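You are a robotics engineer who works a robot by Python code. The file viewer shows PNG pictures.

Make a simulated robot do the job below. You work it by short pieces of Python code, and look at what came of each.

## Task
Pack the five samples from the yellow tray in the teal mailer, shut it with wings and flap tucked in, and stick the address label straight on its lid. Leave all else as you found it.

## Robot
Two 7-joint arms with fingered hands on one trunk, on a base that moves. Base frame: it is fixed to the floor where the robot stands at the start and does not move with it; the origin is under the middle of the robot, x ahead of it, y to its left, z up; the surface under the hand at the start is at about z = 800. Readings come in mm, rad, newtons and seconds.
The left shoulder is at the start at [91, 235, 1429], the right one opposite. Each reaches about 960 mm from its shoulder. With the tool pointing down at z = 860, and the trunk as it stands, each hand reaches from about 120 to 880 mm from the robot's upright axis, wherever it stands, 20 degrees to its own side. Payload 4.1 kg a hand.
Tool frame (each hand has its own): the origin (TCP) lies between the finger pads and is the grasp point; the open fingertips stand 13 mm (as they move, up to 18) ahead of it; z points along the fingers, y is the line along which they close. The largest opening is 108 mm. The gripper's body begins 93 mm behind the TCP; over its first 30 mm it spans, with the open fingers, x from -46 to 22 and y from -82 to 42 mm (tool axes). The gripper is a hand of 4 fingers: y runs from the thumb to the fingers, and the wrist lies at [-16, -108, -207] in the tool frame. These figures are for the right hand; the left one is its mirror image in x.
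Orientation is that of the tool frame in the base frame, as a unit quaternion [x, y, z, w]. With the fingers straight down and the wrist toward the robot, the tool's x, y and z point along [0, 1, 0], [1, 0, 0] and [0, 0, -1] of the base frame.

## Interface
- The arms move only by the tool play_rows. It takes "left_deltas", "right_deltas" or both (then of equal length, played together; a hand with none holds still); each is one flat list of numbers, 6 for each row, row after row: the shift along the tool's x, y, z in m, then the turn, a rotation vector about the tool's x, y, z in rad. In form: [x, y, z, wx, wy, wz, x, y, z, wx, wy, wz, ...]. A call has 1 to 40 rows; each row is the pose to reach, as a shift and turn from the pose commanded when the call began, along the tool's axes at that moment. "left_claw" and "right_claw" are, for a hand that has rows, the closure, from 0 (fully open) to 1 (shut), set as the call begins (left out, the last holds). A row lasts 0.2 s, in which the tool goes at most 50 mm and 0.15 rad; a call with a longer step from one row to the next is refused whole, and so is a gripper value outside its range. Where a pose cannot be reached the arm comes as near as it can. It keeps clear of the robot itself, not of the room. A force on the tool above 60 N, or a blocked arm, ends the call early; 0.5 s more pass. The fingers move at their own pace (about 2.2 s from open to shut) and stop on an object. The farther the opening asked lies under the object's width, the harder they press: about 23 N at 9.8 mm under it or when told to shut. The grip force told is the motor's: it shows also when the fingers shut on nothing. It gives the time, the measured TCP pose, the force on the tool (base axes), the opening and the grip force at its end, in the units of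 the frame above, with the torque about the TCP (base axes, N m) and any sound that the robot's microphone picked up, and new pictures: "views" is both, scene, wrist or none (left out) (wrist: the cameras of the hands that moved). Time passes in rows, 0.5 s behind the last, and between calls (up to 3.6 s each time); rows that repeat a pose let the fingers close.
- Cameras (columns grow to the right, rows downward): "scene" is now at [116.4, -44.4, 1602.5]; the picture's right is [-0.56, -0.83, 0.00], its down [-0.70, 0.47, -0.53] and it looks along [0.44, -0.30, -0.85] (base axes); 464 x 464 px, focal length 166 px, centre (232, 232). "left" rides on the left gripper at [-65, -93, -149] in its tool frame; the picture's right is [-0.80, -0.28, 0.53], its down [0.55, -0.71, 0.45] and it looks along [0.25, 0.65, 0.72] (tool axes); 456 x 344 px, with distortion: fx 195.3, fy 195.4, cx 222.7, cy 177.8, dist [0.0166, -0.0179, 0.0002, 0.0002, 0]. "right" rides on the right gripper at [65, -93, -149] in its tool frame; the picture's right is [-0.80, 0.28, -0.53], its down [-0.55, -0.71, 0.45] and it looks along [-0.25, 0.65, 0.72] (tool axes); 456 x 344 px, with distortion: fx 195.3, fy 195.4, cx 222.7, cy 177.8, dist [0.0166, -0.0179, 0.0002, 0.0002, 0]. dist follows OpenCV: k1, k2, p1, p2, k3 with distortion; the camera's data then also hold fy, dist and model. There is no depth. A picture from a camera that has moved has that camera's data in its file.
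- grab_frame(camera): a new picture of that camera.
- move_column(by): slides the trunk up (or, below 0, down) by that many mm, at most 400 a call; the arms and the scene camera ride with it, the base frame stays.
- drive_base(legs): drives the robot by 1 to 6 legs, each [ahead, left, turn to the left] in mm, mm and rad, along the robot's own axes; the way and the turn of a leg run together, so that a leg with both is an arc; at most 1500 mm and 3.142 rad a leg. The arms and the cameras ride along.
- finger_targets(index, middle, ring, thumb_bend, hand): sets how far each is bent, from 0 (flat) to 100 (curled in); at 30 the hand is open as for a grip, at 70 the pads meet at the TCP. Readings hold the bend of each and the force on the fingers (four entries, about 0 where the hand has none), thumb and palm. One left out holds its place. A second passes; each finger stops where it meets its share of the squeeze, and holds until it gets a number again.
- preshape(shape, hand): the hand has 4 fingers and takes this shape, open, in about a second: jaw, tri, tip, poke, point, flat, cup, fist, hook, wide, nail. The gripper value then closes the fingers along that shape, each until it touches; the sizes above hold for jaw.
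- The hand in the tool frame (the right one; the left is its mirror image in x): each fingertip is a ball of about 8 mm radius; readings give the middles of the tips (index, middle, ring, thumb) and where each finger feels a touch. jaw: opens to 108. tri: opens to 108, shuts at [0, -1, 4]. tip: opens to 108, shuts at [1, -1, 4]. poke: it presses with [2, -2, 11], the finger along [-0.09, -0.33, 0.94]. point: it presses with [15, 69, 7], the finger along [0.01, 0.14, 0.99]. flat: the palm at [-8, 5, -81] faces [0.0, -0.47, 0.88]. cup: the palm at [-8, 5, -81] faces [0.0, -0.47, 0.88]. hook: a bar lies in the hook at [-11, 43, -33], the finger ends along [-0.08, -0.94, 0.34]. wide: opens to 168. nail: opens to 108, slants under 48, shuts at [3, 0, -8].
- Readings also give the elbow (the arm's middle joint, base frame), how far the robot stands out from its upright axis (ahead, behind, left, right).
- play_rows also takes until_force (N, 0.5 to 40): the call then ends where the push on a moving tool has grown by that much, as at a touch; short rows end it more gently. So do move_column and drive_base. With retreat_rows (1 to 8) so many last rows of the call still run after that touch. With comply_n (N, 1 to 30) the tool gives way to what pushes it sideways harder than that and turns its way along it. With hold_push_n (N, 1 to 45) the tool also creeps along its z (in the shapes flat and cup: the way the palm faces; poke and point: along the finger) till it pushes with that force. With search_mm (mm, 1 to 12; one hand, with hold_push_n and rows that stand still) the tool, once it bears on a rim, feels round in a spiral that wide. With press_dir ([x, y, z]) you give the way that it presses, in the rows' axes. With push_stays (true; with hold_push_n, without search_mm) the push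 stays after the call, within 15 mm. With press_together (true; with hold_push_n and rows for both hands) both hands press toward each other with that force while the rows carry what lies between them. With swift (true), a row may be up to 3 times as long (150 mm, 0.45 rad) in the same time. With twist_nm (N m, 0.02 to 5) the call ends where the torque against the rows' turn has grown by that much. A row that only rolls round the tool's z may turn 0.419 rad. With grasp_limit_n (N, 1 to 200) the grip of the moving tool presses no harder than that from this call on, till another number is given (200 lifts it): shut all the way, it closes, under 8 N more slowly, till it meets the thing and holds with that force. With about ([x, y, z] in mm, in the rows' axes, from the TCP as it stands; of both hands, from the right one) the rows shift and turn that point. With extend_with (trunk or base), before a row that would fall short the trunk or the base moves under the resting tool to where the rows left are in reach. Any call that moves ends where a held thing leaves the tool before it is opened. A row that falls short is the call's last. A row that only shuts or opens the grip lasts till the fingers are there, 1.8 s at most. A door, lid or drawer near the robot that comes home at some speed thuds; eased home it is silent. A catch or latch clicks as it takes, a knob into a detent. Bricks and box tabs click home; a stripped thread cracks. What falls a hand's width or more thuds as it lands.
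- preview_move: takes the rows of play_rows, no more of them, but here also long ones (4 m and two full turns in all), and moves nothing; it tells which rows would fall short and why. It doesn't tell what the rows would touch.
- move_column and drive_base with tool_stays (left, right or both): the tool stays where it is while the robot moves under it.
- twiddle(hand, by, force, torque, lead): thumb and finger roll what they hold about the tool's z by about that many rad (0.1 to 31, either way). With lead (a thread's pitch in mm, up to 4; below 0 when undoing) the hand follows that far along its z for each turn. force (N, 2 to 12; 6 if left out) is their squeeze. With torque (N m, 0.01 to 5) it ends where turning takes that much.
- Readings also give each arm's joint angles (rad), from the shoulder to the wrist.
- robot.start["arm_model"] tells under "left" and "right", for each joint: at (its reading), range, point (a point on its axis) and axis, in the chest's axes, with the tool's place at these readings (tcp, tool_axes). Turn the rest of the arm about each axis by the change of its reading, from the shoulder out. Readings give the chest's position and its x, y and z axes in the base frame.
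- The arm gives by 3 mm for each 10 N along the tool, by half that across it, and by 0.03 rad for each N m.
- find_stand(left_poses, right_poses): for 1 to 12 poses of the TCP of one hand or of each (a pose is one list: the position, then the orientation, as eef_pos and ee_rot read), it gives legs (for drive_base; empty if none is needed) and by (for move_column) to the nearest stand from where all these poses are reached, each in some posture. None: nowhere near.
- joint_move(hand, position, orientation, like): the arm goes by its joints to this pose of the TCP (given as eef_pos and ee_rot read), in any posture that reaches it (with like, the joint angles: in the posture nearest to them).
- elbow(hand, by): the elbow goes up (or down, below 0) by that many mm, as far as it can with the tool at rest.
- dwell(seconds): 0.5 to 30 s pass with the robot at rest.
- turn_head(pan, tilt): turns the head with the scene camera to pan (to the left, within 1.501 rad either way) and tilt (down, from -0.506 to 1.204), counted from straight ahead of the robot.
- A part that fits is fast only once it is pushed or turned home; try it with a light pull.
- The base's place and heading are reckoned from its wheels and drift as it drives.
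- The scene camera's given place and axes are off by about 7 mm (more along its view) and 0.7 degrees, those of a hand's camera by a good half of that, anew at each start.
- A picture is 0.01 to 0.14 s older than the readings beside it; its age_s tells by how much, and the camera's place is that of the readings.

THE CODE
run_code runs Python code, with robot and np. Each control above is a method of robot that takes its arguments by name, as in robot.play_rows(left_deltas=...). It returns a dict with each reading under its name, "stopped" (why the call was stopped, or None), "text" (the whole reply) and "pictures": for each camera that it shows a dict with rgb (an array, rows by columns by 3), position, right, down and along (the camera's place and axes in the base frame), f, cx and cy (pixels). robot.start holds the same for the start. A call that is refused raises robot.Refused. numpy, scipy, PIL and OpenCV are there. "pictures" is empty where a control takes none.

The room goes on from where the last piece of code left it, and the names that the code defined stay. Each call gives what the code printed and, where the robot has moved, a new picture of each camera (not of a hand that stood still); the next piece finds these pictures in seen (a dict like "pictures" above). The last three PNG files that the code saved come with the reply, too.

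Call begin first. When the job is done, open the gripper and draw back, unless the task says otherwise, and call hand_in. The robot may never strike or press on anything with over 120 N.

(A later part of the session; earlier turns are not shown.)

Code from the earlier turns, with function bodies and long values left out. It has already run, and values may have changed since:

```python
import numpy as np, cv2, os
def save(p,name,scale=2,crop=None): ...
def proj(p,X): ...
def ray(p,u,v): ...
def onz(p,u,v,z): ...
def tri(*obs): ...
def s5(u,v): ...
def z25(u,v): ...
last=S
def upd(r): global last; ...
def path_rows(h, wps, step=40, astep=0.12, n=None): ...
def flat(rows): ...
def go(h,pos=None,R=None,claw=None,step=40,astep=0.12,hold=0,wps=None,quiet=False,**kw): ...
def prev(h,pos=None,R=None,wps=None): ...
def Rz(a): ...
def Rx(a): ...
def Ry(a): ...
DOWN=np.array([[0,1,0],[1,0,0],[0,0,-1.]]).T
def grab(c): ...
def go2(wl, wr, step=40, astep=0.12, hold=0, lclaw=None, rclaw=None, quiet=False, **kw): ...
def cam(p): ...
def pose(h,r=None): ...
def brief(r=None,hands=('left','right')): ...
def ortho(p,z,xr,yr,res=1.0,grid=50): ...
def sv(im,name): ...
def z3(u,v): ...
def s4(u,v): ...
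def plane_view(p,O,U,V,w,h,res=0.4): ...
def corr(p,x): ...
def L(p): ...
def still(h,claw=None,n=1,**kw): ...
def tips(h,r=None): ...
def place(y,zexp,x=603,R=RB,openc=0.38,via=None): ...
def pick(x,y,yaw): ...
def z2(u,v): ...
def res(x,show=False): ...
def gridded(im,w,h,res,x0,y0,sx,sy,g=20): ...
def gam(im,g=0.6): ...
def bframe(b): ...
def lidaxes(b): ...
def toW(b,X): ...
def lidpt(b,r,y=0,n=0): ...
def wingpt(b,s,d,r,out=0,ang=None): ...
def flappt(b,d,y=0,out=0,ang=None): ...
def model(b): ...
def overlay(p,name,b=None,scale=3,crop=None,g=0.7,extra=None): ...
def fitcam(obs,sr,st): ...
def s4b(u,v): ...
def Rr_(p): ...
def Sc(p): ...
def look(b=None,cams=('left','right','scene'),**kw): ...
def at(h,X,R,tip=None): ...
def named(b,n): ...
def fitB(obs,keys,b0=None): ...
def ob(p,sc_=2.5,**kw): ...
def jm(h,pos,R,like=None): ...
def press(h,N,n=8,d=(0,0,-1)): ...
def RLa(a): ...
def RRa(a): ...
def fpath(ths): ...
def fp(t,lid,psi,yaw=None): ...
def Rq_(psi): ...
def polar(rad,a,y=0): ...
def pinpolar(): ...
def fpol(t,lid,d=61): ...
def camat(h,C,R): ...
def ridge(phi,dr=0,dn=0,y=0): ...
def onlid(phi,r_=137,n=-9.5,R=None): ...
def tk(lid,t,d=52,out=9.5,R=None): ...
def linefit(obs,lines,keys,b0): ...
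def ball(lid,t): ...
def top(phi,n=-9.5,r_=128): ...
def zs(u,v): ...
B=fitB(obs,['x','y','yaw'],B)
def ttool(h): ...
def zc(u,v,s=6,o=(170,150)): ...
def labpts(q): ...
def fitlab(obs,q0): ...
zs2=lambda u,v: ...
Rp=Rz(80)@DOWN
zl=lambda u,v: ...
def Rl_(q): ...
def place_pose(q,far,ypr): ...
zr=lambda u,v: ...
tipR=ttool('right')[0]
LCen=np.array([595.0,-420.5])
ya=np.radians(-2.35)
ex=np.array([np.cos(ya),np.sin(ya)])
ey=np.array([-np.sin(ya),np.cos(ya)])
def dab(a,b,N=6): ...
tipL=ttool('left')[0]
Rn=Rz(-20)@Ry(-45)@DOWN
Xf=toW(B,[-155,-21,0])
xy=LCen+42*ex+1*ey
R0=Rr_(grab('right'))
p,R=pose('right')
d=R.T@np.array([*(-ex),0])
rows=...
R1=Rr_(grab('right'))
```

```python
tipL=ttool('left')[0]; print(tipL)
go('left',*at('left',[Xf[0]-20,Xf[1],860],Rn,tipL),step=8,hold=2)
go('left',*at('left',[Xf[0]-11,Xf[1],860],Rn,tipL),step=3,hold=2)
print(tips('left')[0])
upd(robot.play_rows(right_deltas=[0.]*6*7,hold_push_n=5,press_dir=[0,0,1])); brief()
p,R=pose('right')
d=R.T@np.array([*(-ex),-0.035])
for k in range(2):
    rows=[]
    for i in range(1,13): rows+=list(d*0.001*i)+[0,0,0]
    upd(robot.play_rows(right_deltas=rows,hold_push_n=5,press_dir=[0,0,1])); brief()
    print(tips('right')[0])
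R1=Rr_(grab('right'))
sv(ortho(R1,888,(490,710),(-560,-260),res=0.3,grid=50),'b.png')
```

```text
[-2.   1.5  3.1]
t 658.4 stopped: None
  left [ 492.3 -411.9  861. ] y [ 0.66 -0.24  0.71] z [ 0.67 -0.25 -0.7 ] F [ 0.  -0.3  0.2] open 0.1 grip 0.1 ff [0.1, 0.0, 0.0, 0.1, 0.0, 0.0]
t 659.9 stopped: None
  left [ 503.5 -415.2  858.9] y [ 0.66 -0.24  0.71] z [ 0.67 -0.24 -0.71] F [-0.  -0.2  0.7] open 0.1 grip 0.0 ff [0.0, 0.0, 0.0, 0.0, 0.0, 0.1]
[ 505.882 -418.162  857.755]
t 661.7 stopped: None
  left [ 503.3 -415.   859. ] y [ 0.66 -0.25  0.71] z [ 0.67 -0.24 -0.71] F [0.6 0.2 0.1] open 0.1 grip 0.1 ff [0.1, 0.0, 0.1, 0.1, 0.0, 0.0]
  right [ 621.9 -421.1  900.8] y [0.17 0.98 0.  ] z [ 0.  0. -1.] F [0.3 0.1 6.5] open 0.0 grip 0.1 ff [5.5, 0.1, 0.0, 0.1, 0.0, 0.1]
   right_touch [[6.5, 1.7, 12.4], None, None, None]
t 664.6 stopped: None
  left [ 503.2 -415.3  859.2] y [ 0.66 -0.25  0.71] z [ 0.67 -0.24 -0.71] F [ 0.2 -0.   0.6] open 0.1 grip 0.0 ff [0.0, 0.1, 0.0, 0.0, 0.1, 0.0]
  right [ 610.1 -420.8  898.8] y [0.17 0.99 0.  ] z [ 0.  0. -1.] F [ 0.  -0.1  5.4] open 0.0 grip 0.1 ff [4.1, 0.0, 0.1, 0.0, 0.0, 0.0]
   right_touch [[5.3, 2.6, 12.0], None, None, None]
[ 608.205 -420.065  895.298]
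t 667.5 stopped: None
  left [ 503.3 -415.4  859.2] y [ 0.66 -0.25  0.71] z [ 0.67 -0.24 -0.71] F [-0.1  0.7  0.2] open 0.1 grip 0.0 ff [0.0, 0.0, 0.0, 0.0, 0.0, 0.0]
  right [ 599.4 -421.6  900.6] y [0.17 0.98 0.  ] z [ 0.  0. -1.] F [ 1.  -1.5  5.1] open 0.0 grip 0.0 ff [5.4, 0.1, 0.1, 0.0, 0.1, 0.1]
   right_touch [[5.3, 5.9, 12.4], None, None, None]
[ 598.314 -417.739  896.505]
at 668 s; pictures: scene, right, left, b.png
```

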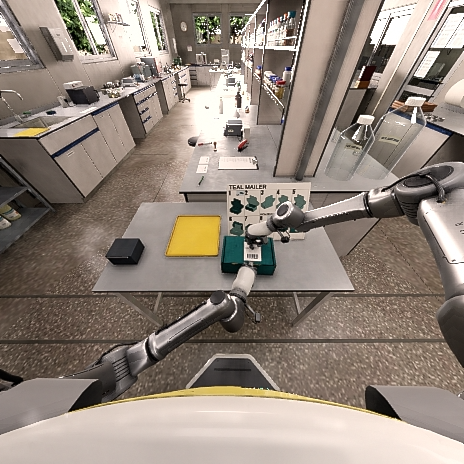

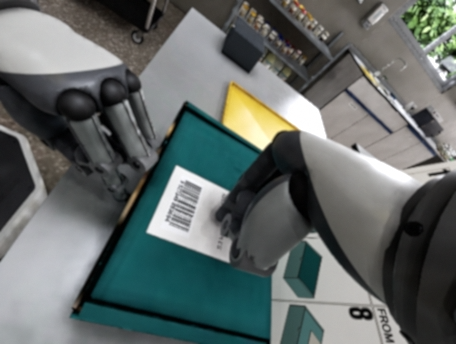

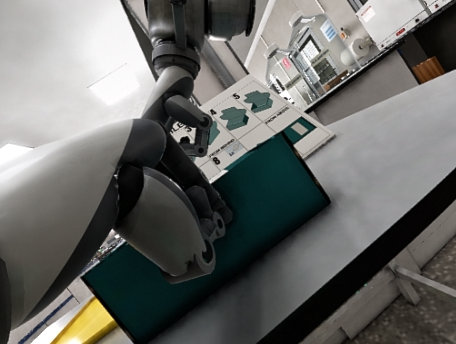

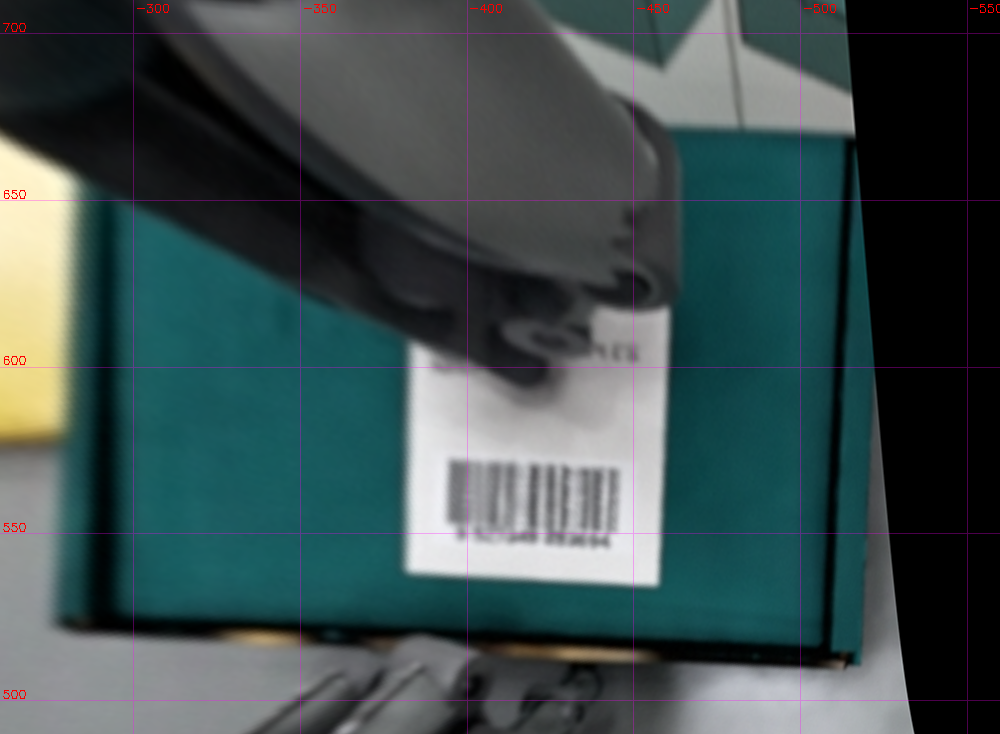

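```python
p,R=pose('right'); go('right',p+[0,0,12],R,step=12,quiet=True)
for b in [0,14,-14,28,-28]:
    xy=LCen+49*ex+b*ey
    go('right',wps=[at('right',[*xy,912],Rp,tipR),at('right',[*xy,900],Rp,tipR)],step=15,hold=1,quiet=True)
    upd(robot.play_rows(right_deltas=[0.]*6*6,hold_push_n=7,press_dir=[0,0,1]))
    t0=tips('right')[0]
    p,R=pose('right'); d=R.T@np.array([*(-ex),-0.035])
    rows=[]
    for i in range(1,33): rows+=list(d*0.003*i)+[0,0,0]
    upd(robot.play_rows(right_deltas=rows,hold_push_n=7,press_dir=[0,0,1]))
    print(b,np.round(t0,1),np.round(tips('right')[0],1),last['stopped'],last['right_wrist_force'],last['left_wrist_force'])
    p,R=pose('right'); go('right',p+[0,0,14],R,step=14,quiet=True)
    if last['stopped']: break
go('right',[620,-520,1000],Rp,step=25)
R1=Rr_(grab('right'))
sv(ortho(R1,888,(490,710),(-560,-260),res=0.3,grid=50),'b.png')
```

```text
0 [ 642.1 -423.7  899.2] [ 543.7 -426.8  894.6] None [2.1, -0.8, 5.2] [0.4, -0.3, -0.1]
14 [ 642.1 -410.7  899.4] [ 549.9 -404.3  893.9] None [2.3, -1.2, 9.2] [-0.1, 0.7, 0.2]
-14 [ 644.  -437.9  898.2] [ 549.3 -433.9  894. ] None [0.8, -1.6, 4.6] [-0.3, -0.5, 0.2]
28 [ 644.  -394.6  898.2] [ 550.1 -387.7  894.7] None [2.3, -0.3, 7.6] [0.5, 0.0, -0.2]
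-28 [ 644.2 -452.   898.9] [ 546.7 -452.1  895.4] None [0.5, -0.7, 7.2] [0.2, -0.4, -0.7]
t 726.8 stopped: None
  right [ 621.1 -520.9  999.6] y [0.17 0.98 0.  ] z [ 0.  0. -1.] F [ 0.6  0.6 -0.1] open 0.0 grip 0.1 ff [0.0, 0.1, 0.0, 0.0, 0.0, 0.0]
at 727 s; pictures: scene, right, b.png
```

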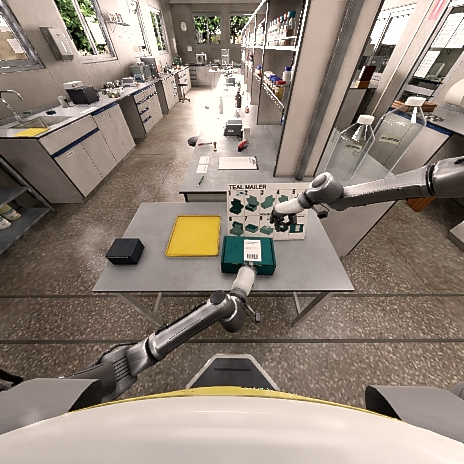

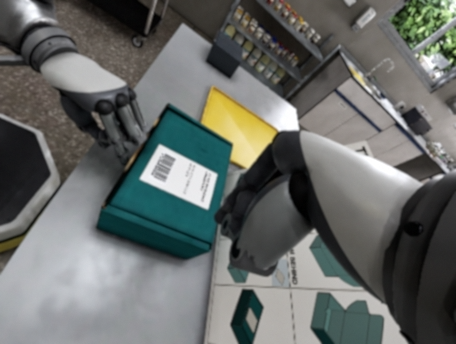

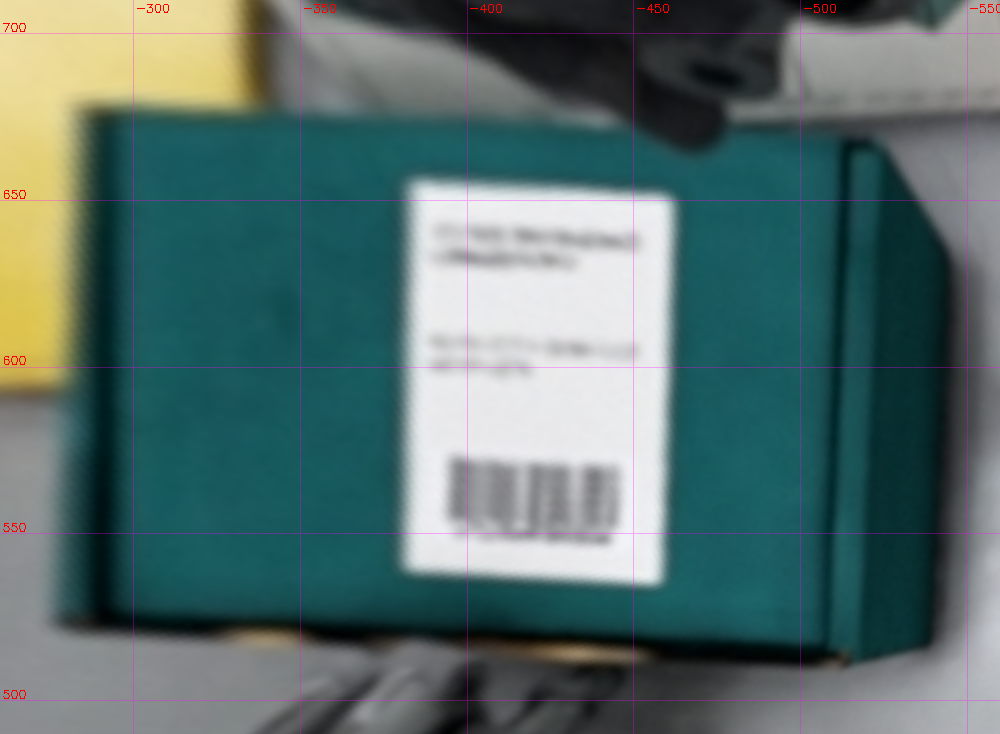

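```python
go('right',[470,-740,1130],Rz(50)@DOWN)
p,R=pose('left')
go('left',wps=[(p+[-40,10,10],R),([440,-300,965],Rz(-20)@Ry(-40)@DOWN)],step=20,hold=1)
F1=L(grab('left')); save(F1,'a.png',5,crop=(215,110,440,330))
go('left',wps=[([480,-290,1030],Ry(-20)@DOWN),camat('left',[500,-370,1150],DOWN)],hold=2)
F2=L(grab('left'))
sv(ortho(F2,887,(490,710),(-560,-260),res=0.3,grid=50),'b.png'); save(F2,'c.png',2.5)
```

```text
t 729.6 stopped: None
  right [ 472.6 -741.9 1131.8] y [ 0.64  0.77 -0.  ] z [-0. -0. -1.] F [ 0.1 -0.6 -0.7] open 0.0 grip 0.2 ff [0.0, 0.0, 0.0, 0.0, 0.1, 0.0]
t 732.4 stopped: None
  left [ 438.3 -300.7  964.6] y [ 0.72 -0.26  0.64] z [ 0.6  -0.22 -0.77] F [-0.1  0.8  0.1] open 0.1 grip 0.0 ff [0.0, 0.0, 0.1, 0.0, 0.0, 0.0]
t 733.5 stopped: None
  left [ 459.9 -292.8  998.7] y [ 0.86 -0.14  0.49] z [ 0.48 -0.09 -0.87] F [-0.8 -0.4 -0.3] open 0.1 grip 0.0 ff [0.0, 0.1, 0.1, 0.0, 0.0, 0.1]
at 733 s; pictures: scene, right, left, a.png, b.png, c.png
```

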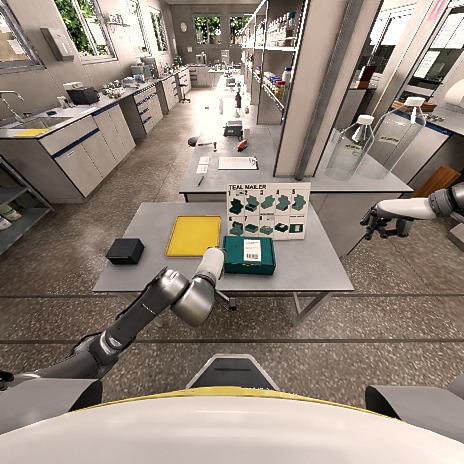

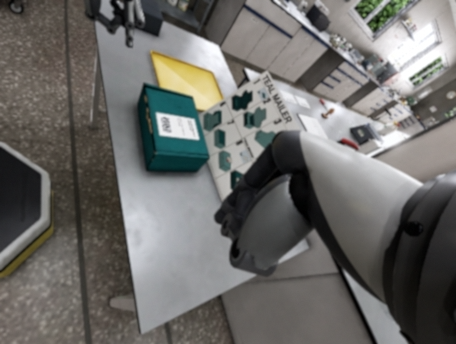

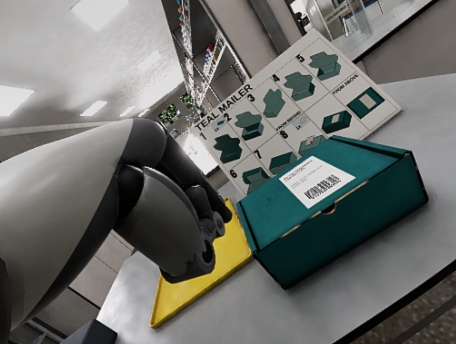

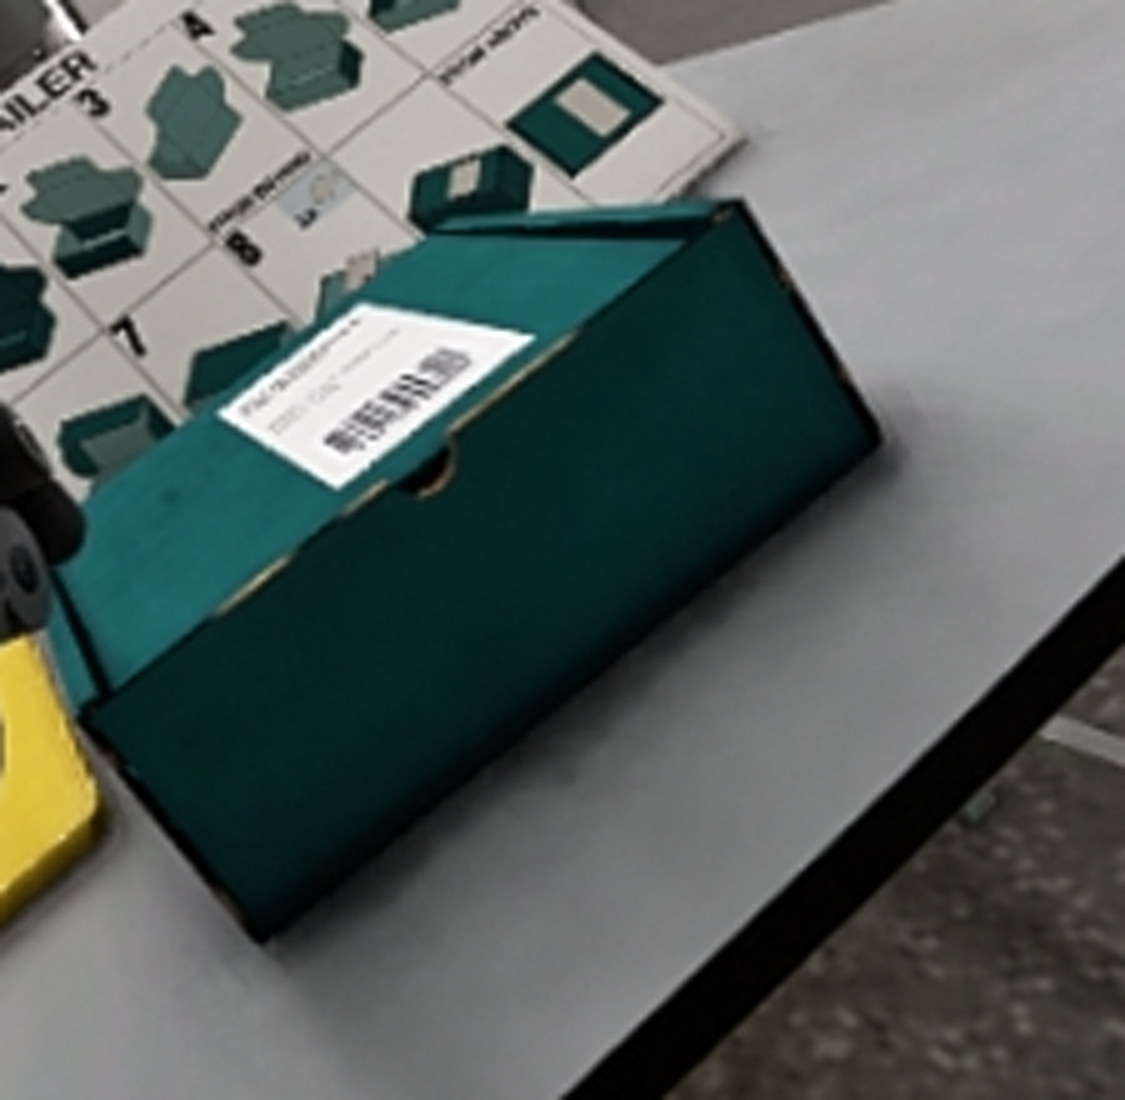

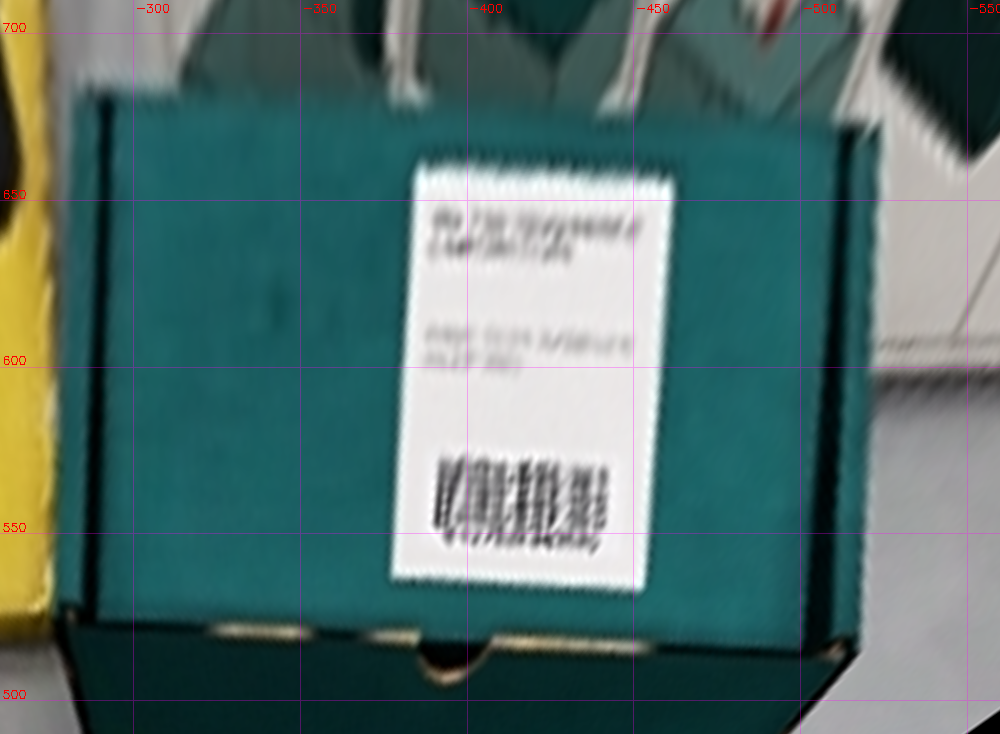

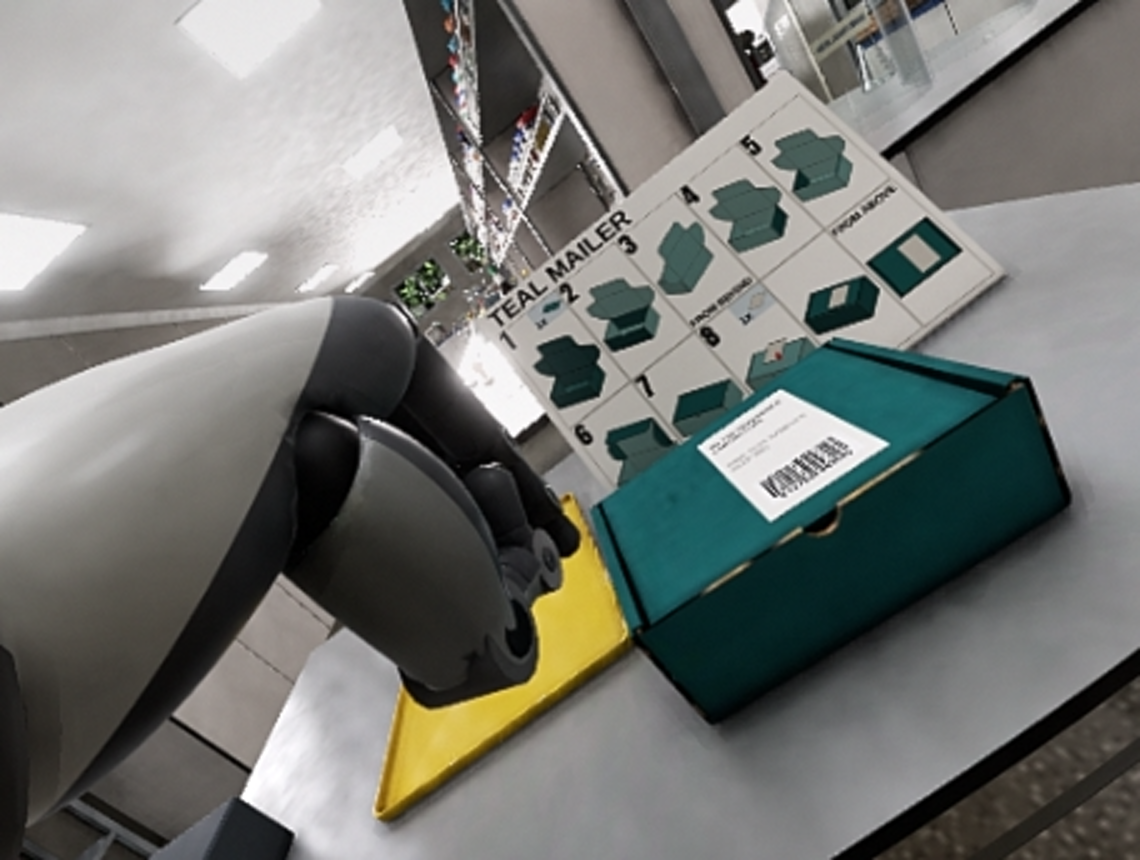

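```python
print(last['text'][:1500])
z5=lambda u,v: zc(u,v,5,(215,110))
cA=dict(FL=(217,412),FR=(364,303),NR=(537,338),NL=(335,490))
cB=dict(FL=(697,446),FR=(783,388),NR=(891,445),NL=(770,522))
obs=[(F1,k,z5(*cA[k]),1) for k in cA]+[(F2,k,z25(*cB[k]),1) for k in cB]
q=fitlab(obs,np.array([538,-417,886,-2,-2,0.])); P=labpts(q)
print({k:np.round(v,1) for k,v in P.items()})
ob2=ob(F2,FLb=(712,724),FRb=(1071,502),FRt=(1029,377),FLt=(636,632),BRt=(835,338),BLt=(590,509))
Bf=fitB(ob2,['x','y','yaw'],B)
```

```text
t: 733.5
left_eef_pos: [305.8, -451.4, 998.7]
left_ee_rot: [0.849, 0.463, 0.115, 0.226]
left_wrist_force: [-0.9, 0.0, -0.3]
left_ft_torque: [0.01, -0.02, -0.01]
left_opening: 0.1
left_grip_force: 0.0
left_shape: poke
left_bend: [71.0, 93.0, 95.0, 100.0]
left_finger forces: [0.0, 0.1, 0.1, 0.0, 0.0, 0.1]
left_fingertips: [[-2.0, 1.5, 3.1], [9.0, -3.2, -51.4], [26.2, -7.9, -60.5], [-6.1, -3.5, -44.0]]
left_joint angles: [0.185, 0.419, -0.688, 2.513, 2.862, 1.443, -2.44]
left_elbow: [170.8, -24.7, 967.1]
left hand out of reach, approached as far as the arm can: row 3 (row 3: joint 4, 5 at its end (1 is at the shoulder); short by 6.0 mm and 0.035 rad)
right_eef_pos: [137.7, -868.6, 1131.6]
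right_ee_rot: [0.525, 0.851, -0.001, 0.0]
right_wrist_force: [-0.7, -0.2, -0.8]
right_ft_torque: [0.0, -0.02, 0.02]
right_opening: 0.0
right_grip_force: 0.0
right_shape: poke
right_bend: [71.0, 93.0, 95.0, 100.0]
right_finger forces: [0.1, 0.0, 0.0, 0.0, 0.0, 0.0]
right_fingertips: [[1.4, 1.2, 3.0], [-9.8, -3.6, -51.3], [-25.9, -7.8, -58.6], [5.7, -3.3, -44.1]]
right_joint angles: [1.775, 1.901, -2.14, 1.937, -0.819, 0.682, 2.142]
right_elbow: [-270.5, -898.6, 1440.0]
left joints allow a turn about the tool's z of: [0.0, -0.873]
trunk travel left (down, up): [-822.0, 118.0]
robot x, y, heading: [-135.6, -305.9, -0.413]
stands out: [532.0, 289.0, 452.0, 675.0]
chest position: [-130.5, -306.4, 1315.0]
chest axes: [[0.9181, -0.3964, -0.0019], [0.3964, 0.9181, 0.0017], [0.0011, -0.0024, 1.0]]
head 
[ 532.6 -414.2  887.6   -3.6   -2.6    0.4] res [ 0.4 -0.5 -0.3 -0.4 -0.7 -0.1  0.2 -0.6  0.5  0.1 -0.3  0.6 -0.1  0.7
  0.4  0.2]
{'NR': array([ 530.3, -451.3,  887.3]), 'NL': array([ 534.9, -377.2,  887.8]), 'FR': array([ 642.4, -458.3,  892.5]), 'FL': array([ 647.1, -384.3,  893. ])}
{'x': 672.1, 'y': -403.8, 'yaw': -2.4, 'lid': 0, 'wl': 90, 'wr': 90, 'fl': 90} max res 1.2
at 733 s; pictures: none, as the robot has not moved
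```

```python
w=[([440,-290,1000],Rz(-15)@Ry(-40)@DOWN),([420,-100,1060],Rz(-5)@Ry(-45)@DOWN),([380,60,1100],Ry(-45)@DOWN)]
r=prev('left',wps=w)
if 'short' not in r['text']:
    go('left',wps=w,step=30)
p,R=pose('right'); go('right',[400,-760,1150],R)
upd(robot.preshape(shape='jaw',hand='left')); upd(robot.preshape(shape='jaw',hand='right'))
still('left',0.0,n=2); still('right',0.0,n=2)
upd(robot.dwell(seconds=5)); brief()
ps=Sc(grab('scene')); save(ps,'a.png',4,crop=(85,170,365,300))
save(Rr_(grab('right')),'b.png',2.5)
```

```text
left hand would fall short: row 3, 4, 5, 6, 7, 8, 9, 10, 11 (row 3: joint 4, 5 at its end (1 is at the shoulder); short by 39.0 mm and 0.035 rad; another posture of the arm reaches the last pose; with extend_with the robot looks for a place from which the rows are in reach)
left fingertips at the last pose, as now bent (base frame): [[374.0, -100.0, 1098.0], [339.0, -73.0, 1132.0], [338.0, -53.0, 1136.0], [339.0, -90.0, 1128.0]]
t 735.0 stopped: None
  right [ 398.5 -759.9 1149.2] y [ 0.64  0.77 -0.  ] z [-0. -0. -1.] F [-0.9 -0.  -0.9] open 0.0 grip 0.0 ff [0.0, 0.0, 0.0, 0.0, 0.0, 0.0]
t 743.8 stopped: None
  left [ 460.3 -293.5  999.2] y [ 0.86 -0.14  0.49] z [ 0.49 -0.09 -0.87] F [ 0.2 -0.   0.3] open 105.1 grip 0.1 ff [0.0, 0.1, 0.1, 0.1, 0.0, 0.1]
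  right [ 399.  -759.2 1149.9] y [ 0.64  0.77 -0.  ] z [-0. -0. -1.] F [-0.5 -0.4 -0.4] open 105.8 grip 0.1 ff [0.0, 0.0, 0.0, 0.0, 0.1, 0.0]
at 744 s; pictures: scene, right, left, a.png, b.png
```

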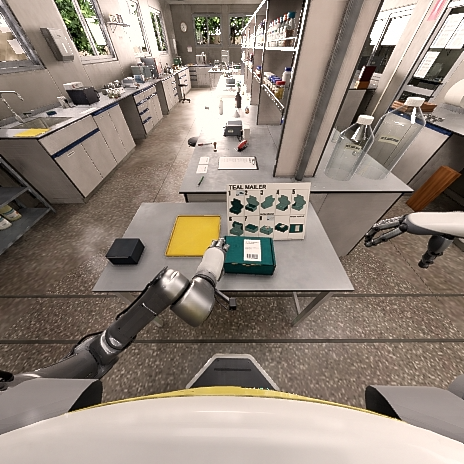

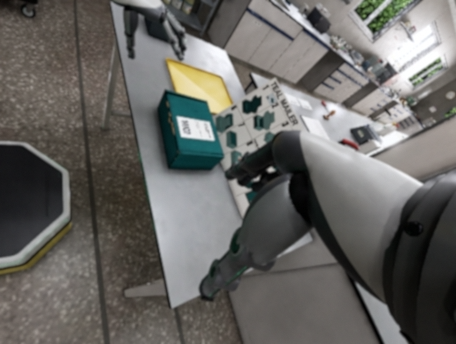

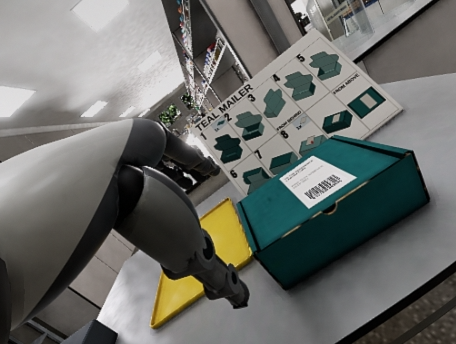

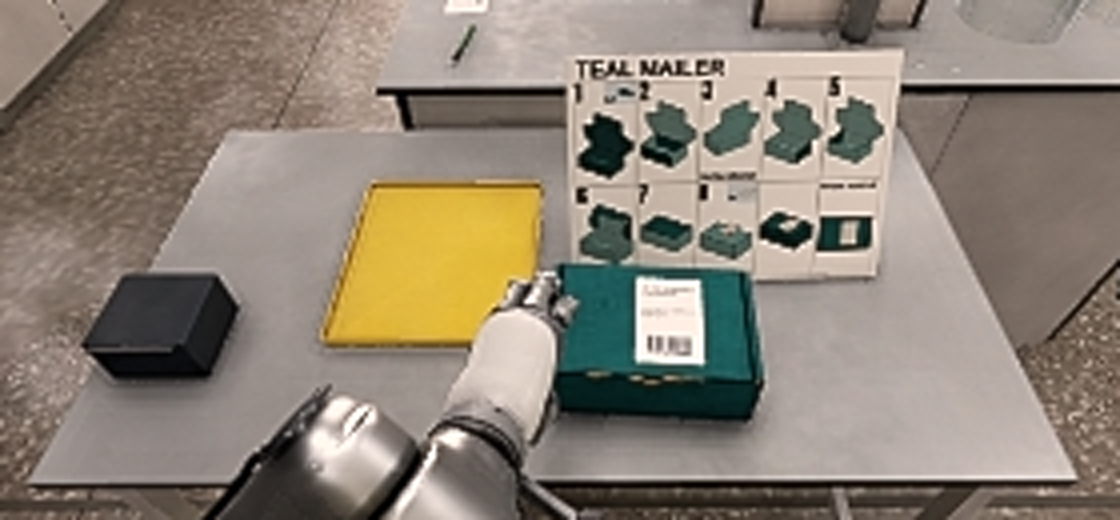

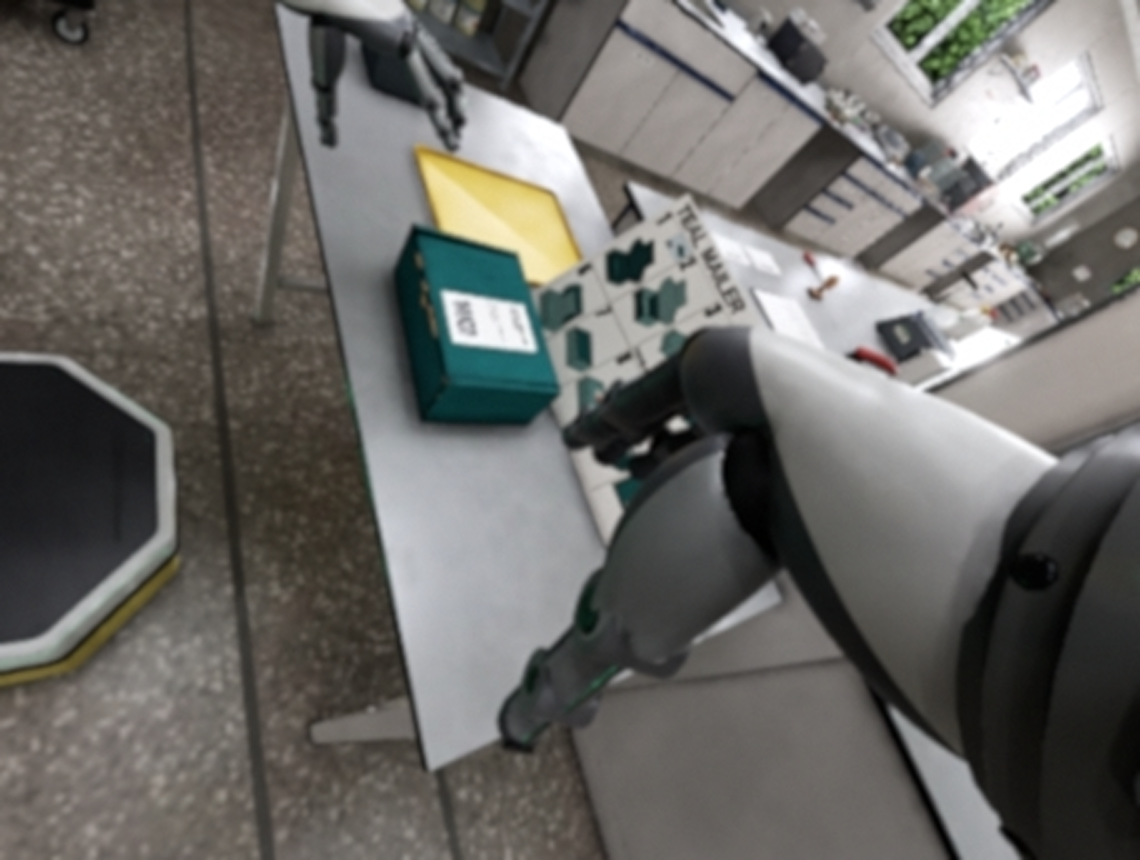

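```python
upd(robot.move_column(by=100)); brief()
p,R=pose('left')
for w in ([(p+[20,120,0],Rz(5)@Ry(-40)@DOWN),(p+[-20,330,0],Rz(20)@Ry(-45)@DOWN)],[(p+[30,100,-20],Rz(0)@Ry(-55)@DOWN),(p+[0,330,-20],Rz(15)@Ry(-60)@DOWN)]):
    r=prev('left',wps=w)
    if 'short' not in r['text']:
        go('left',wps=w,step=30); break
ps=Sc(grab('scene')); save(ps,'a.png',4,crop=(85,170,365,300))
```

```text
t 745.5 stopped: None
  left [ 462.2 -293.6 1098.3] y [ 0.86 -0.14  0.49] z [ 0.49 -0.09 -0.87] F [0.4 0.1 0. ] open 105.1 grip 0.0 ff [0.1, 0.1, 0.0, 0.0, 0.0, 0.0]
  right [ 398.2 -760.6 1249.1] y [ 0.64  0.77 -0.  ] z [-0. -0. -1.] F [-0.2  0.   0. ] open 105.8 grip 0.1 ff [0.0, 0.0, 0.0, 0.2, 0.1, 0.0]
left hand would fall short: row 4, 5, 6, 7, 8 (row 4: joint 4, 5 at its end (1 is at the shoulder); short by 11.0 mm and 0.017 rad; another posture of the arm reaches the last pose; with extend_with the robot looks for a place from which the rows are in reach)
left fingertips at the last pose, as now bent (base frame): [[463.0, -153.0, 1136.0], [466.0, -135.0, 1139.0], [464.0, -117.0, 1141.0], [376.0, -133.0, 1052.0]]
every row is in reach
left fingertips at the last pose, as now bent (base frame): [[469.0, -163.0, 1126.0], [472.0, -145.0, 1129.0], [472.0, -127.0, 1131.0], [409.0, -139.0, 1023.0]]
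t 749.0 stopped: None
  left [ 461.2   35.1 1076.7] y [0.48 0.13 0.87] z [ 0.84  0.22 -0.5 ] F [-0.2  0.2  0.1] open 105.1 grip 0.1 ff [0.1, 0.0, 0.0, 0.0, 0.0, 0.1]
at 749 s; pictures: scene, right, left, a.png
```

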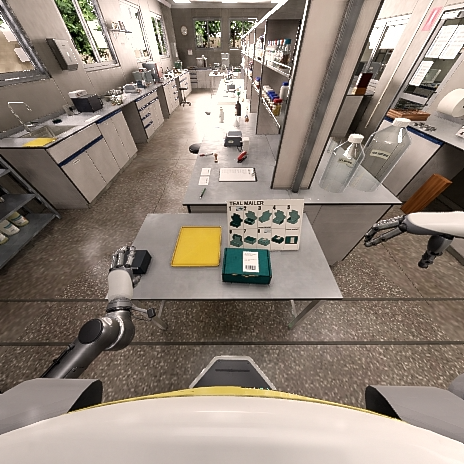

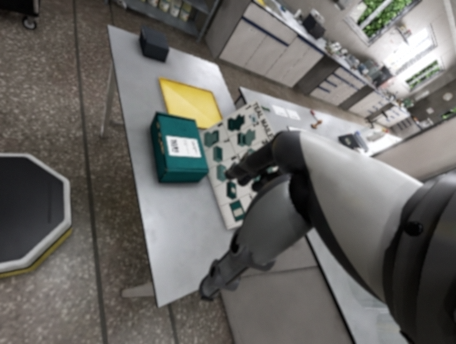

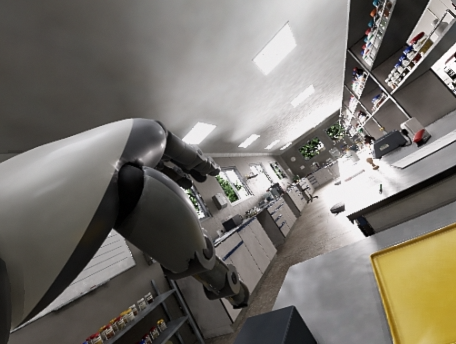

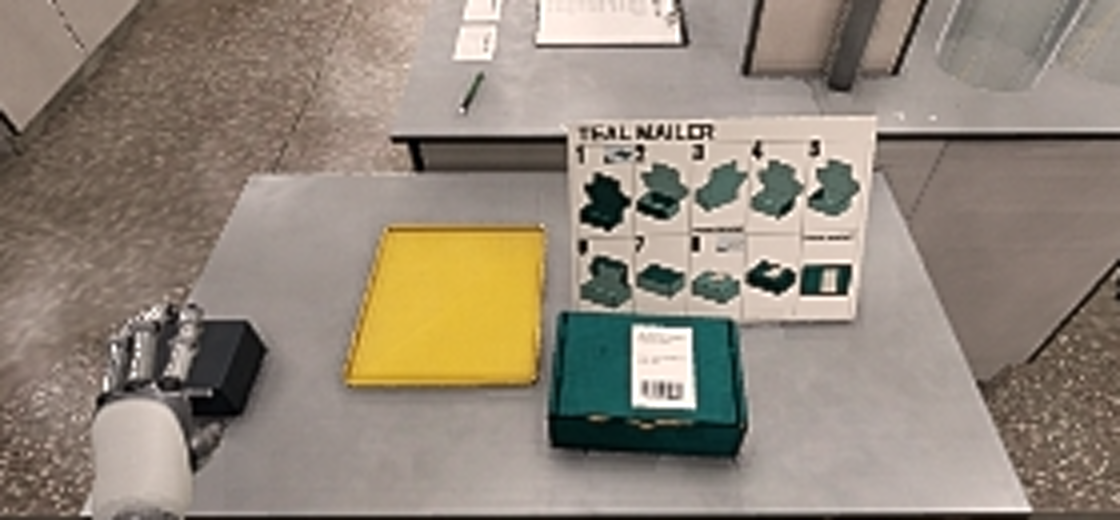

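Request:
hand_in()

```text
Handed in.
```

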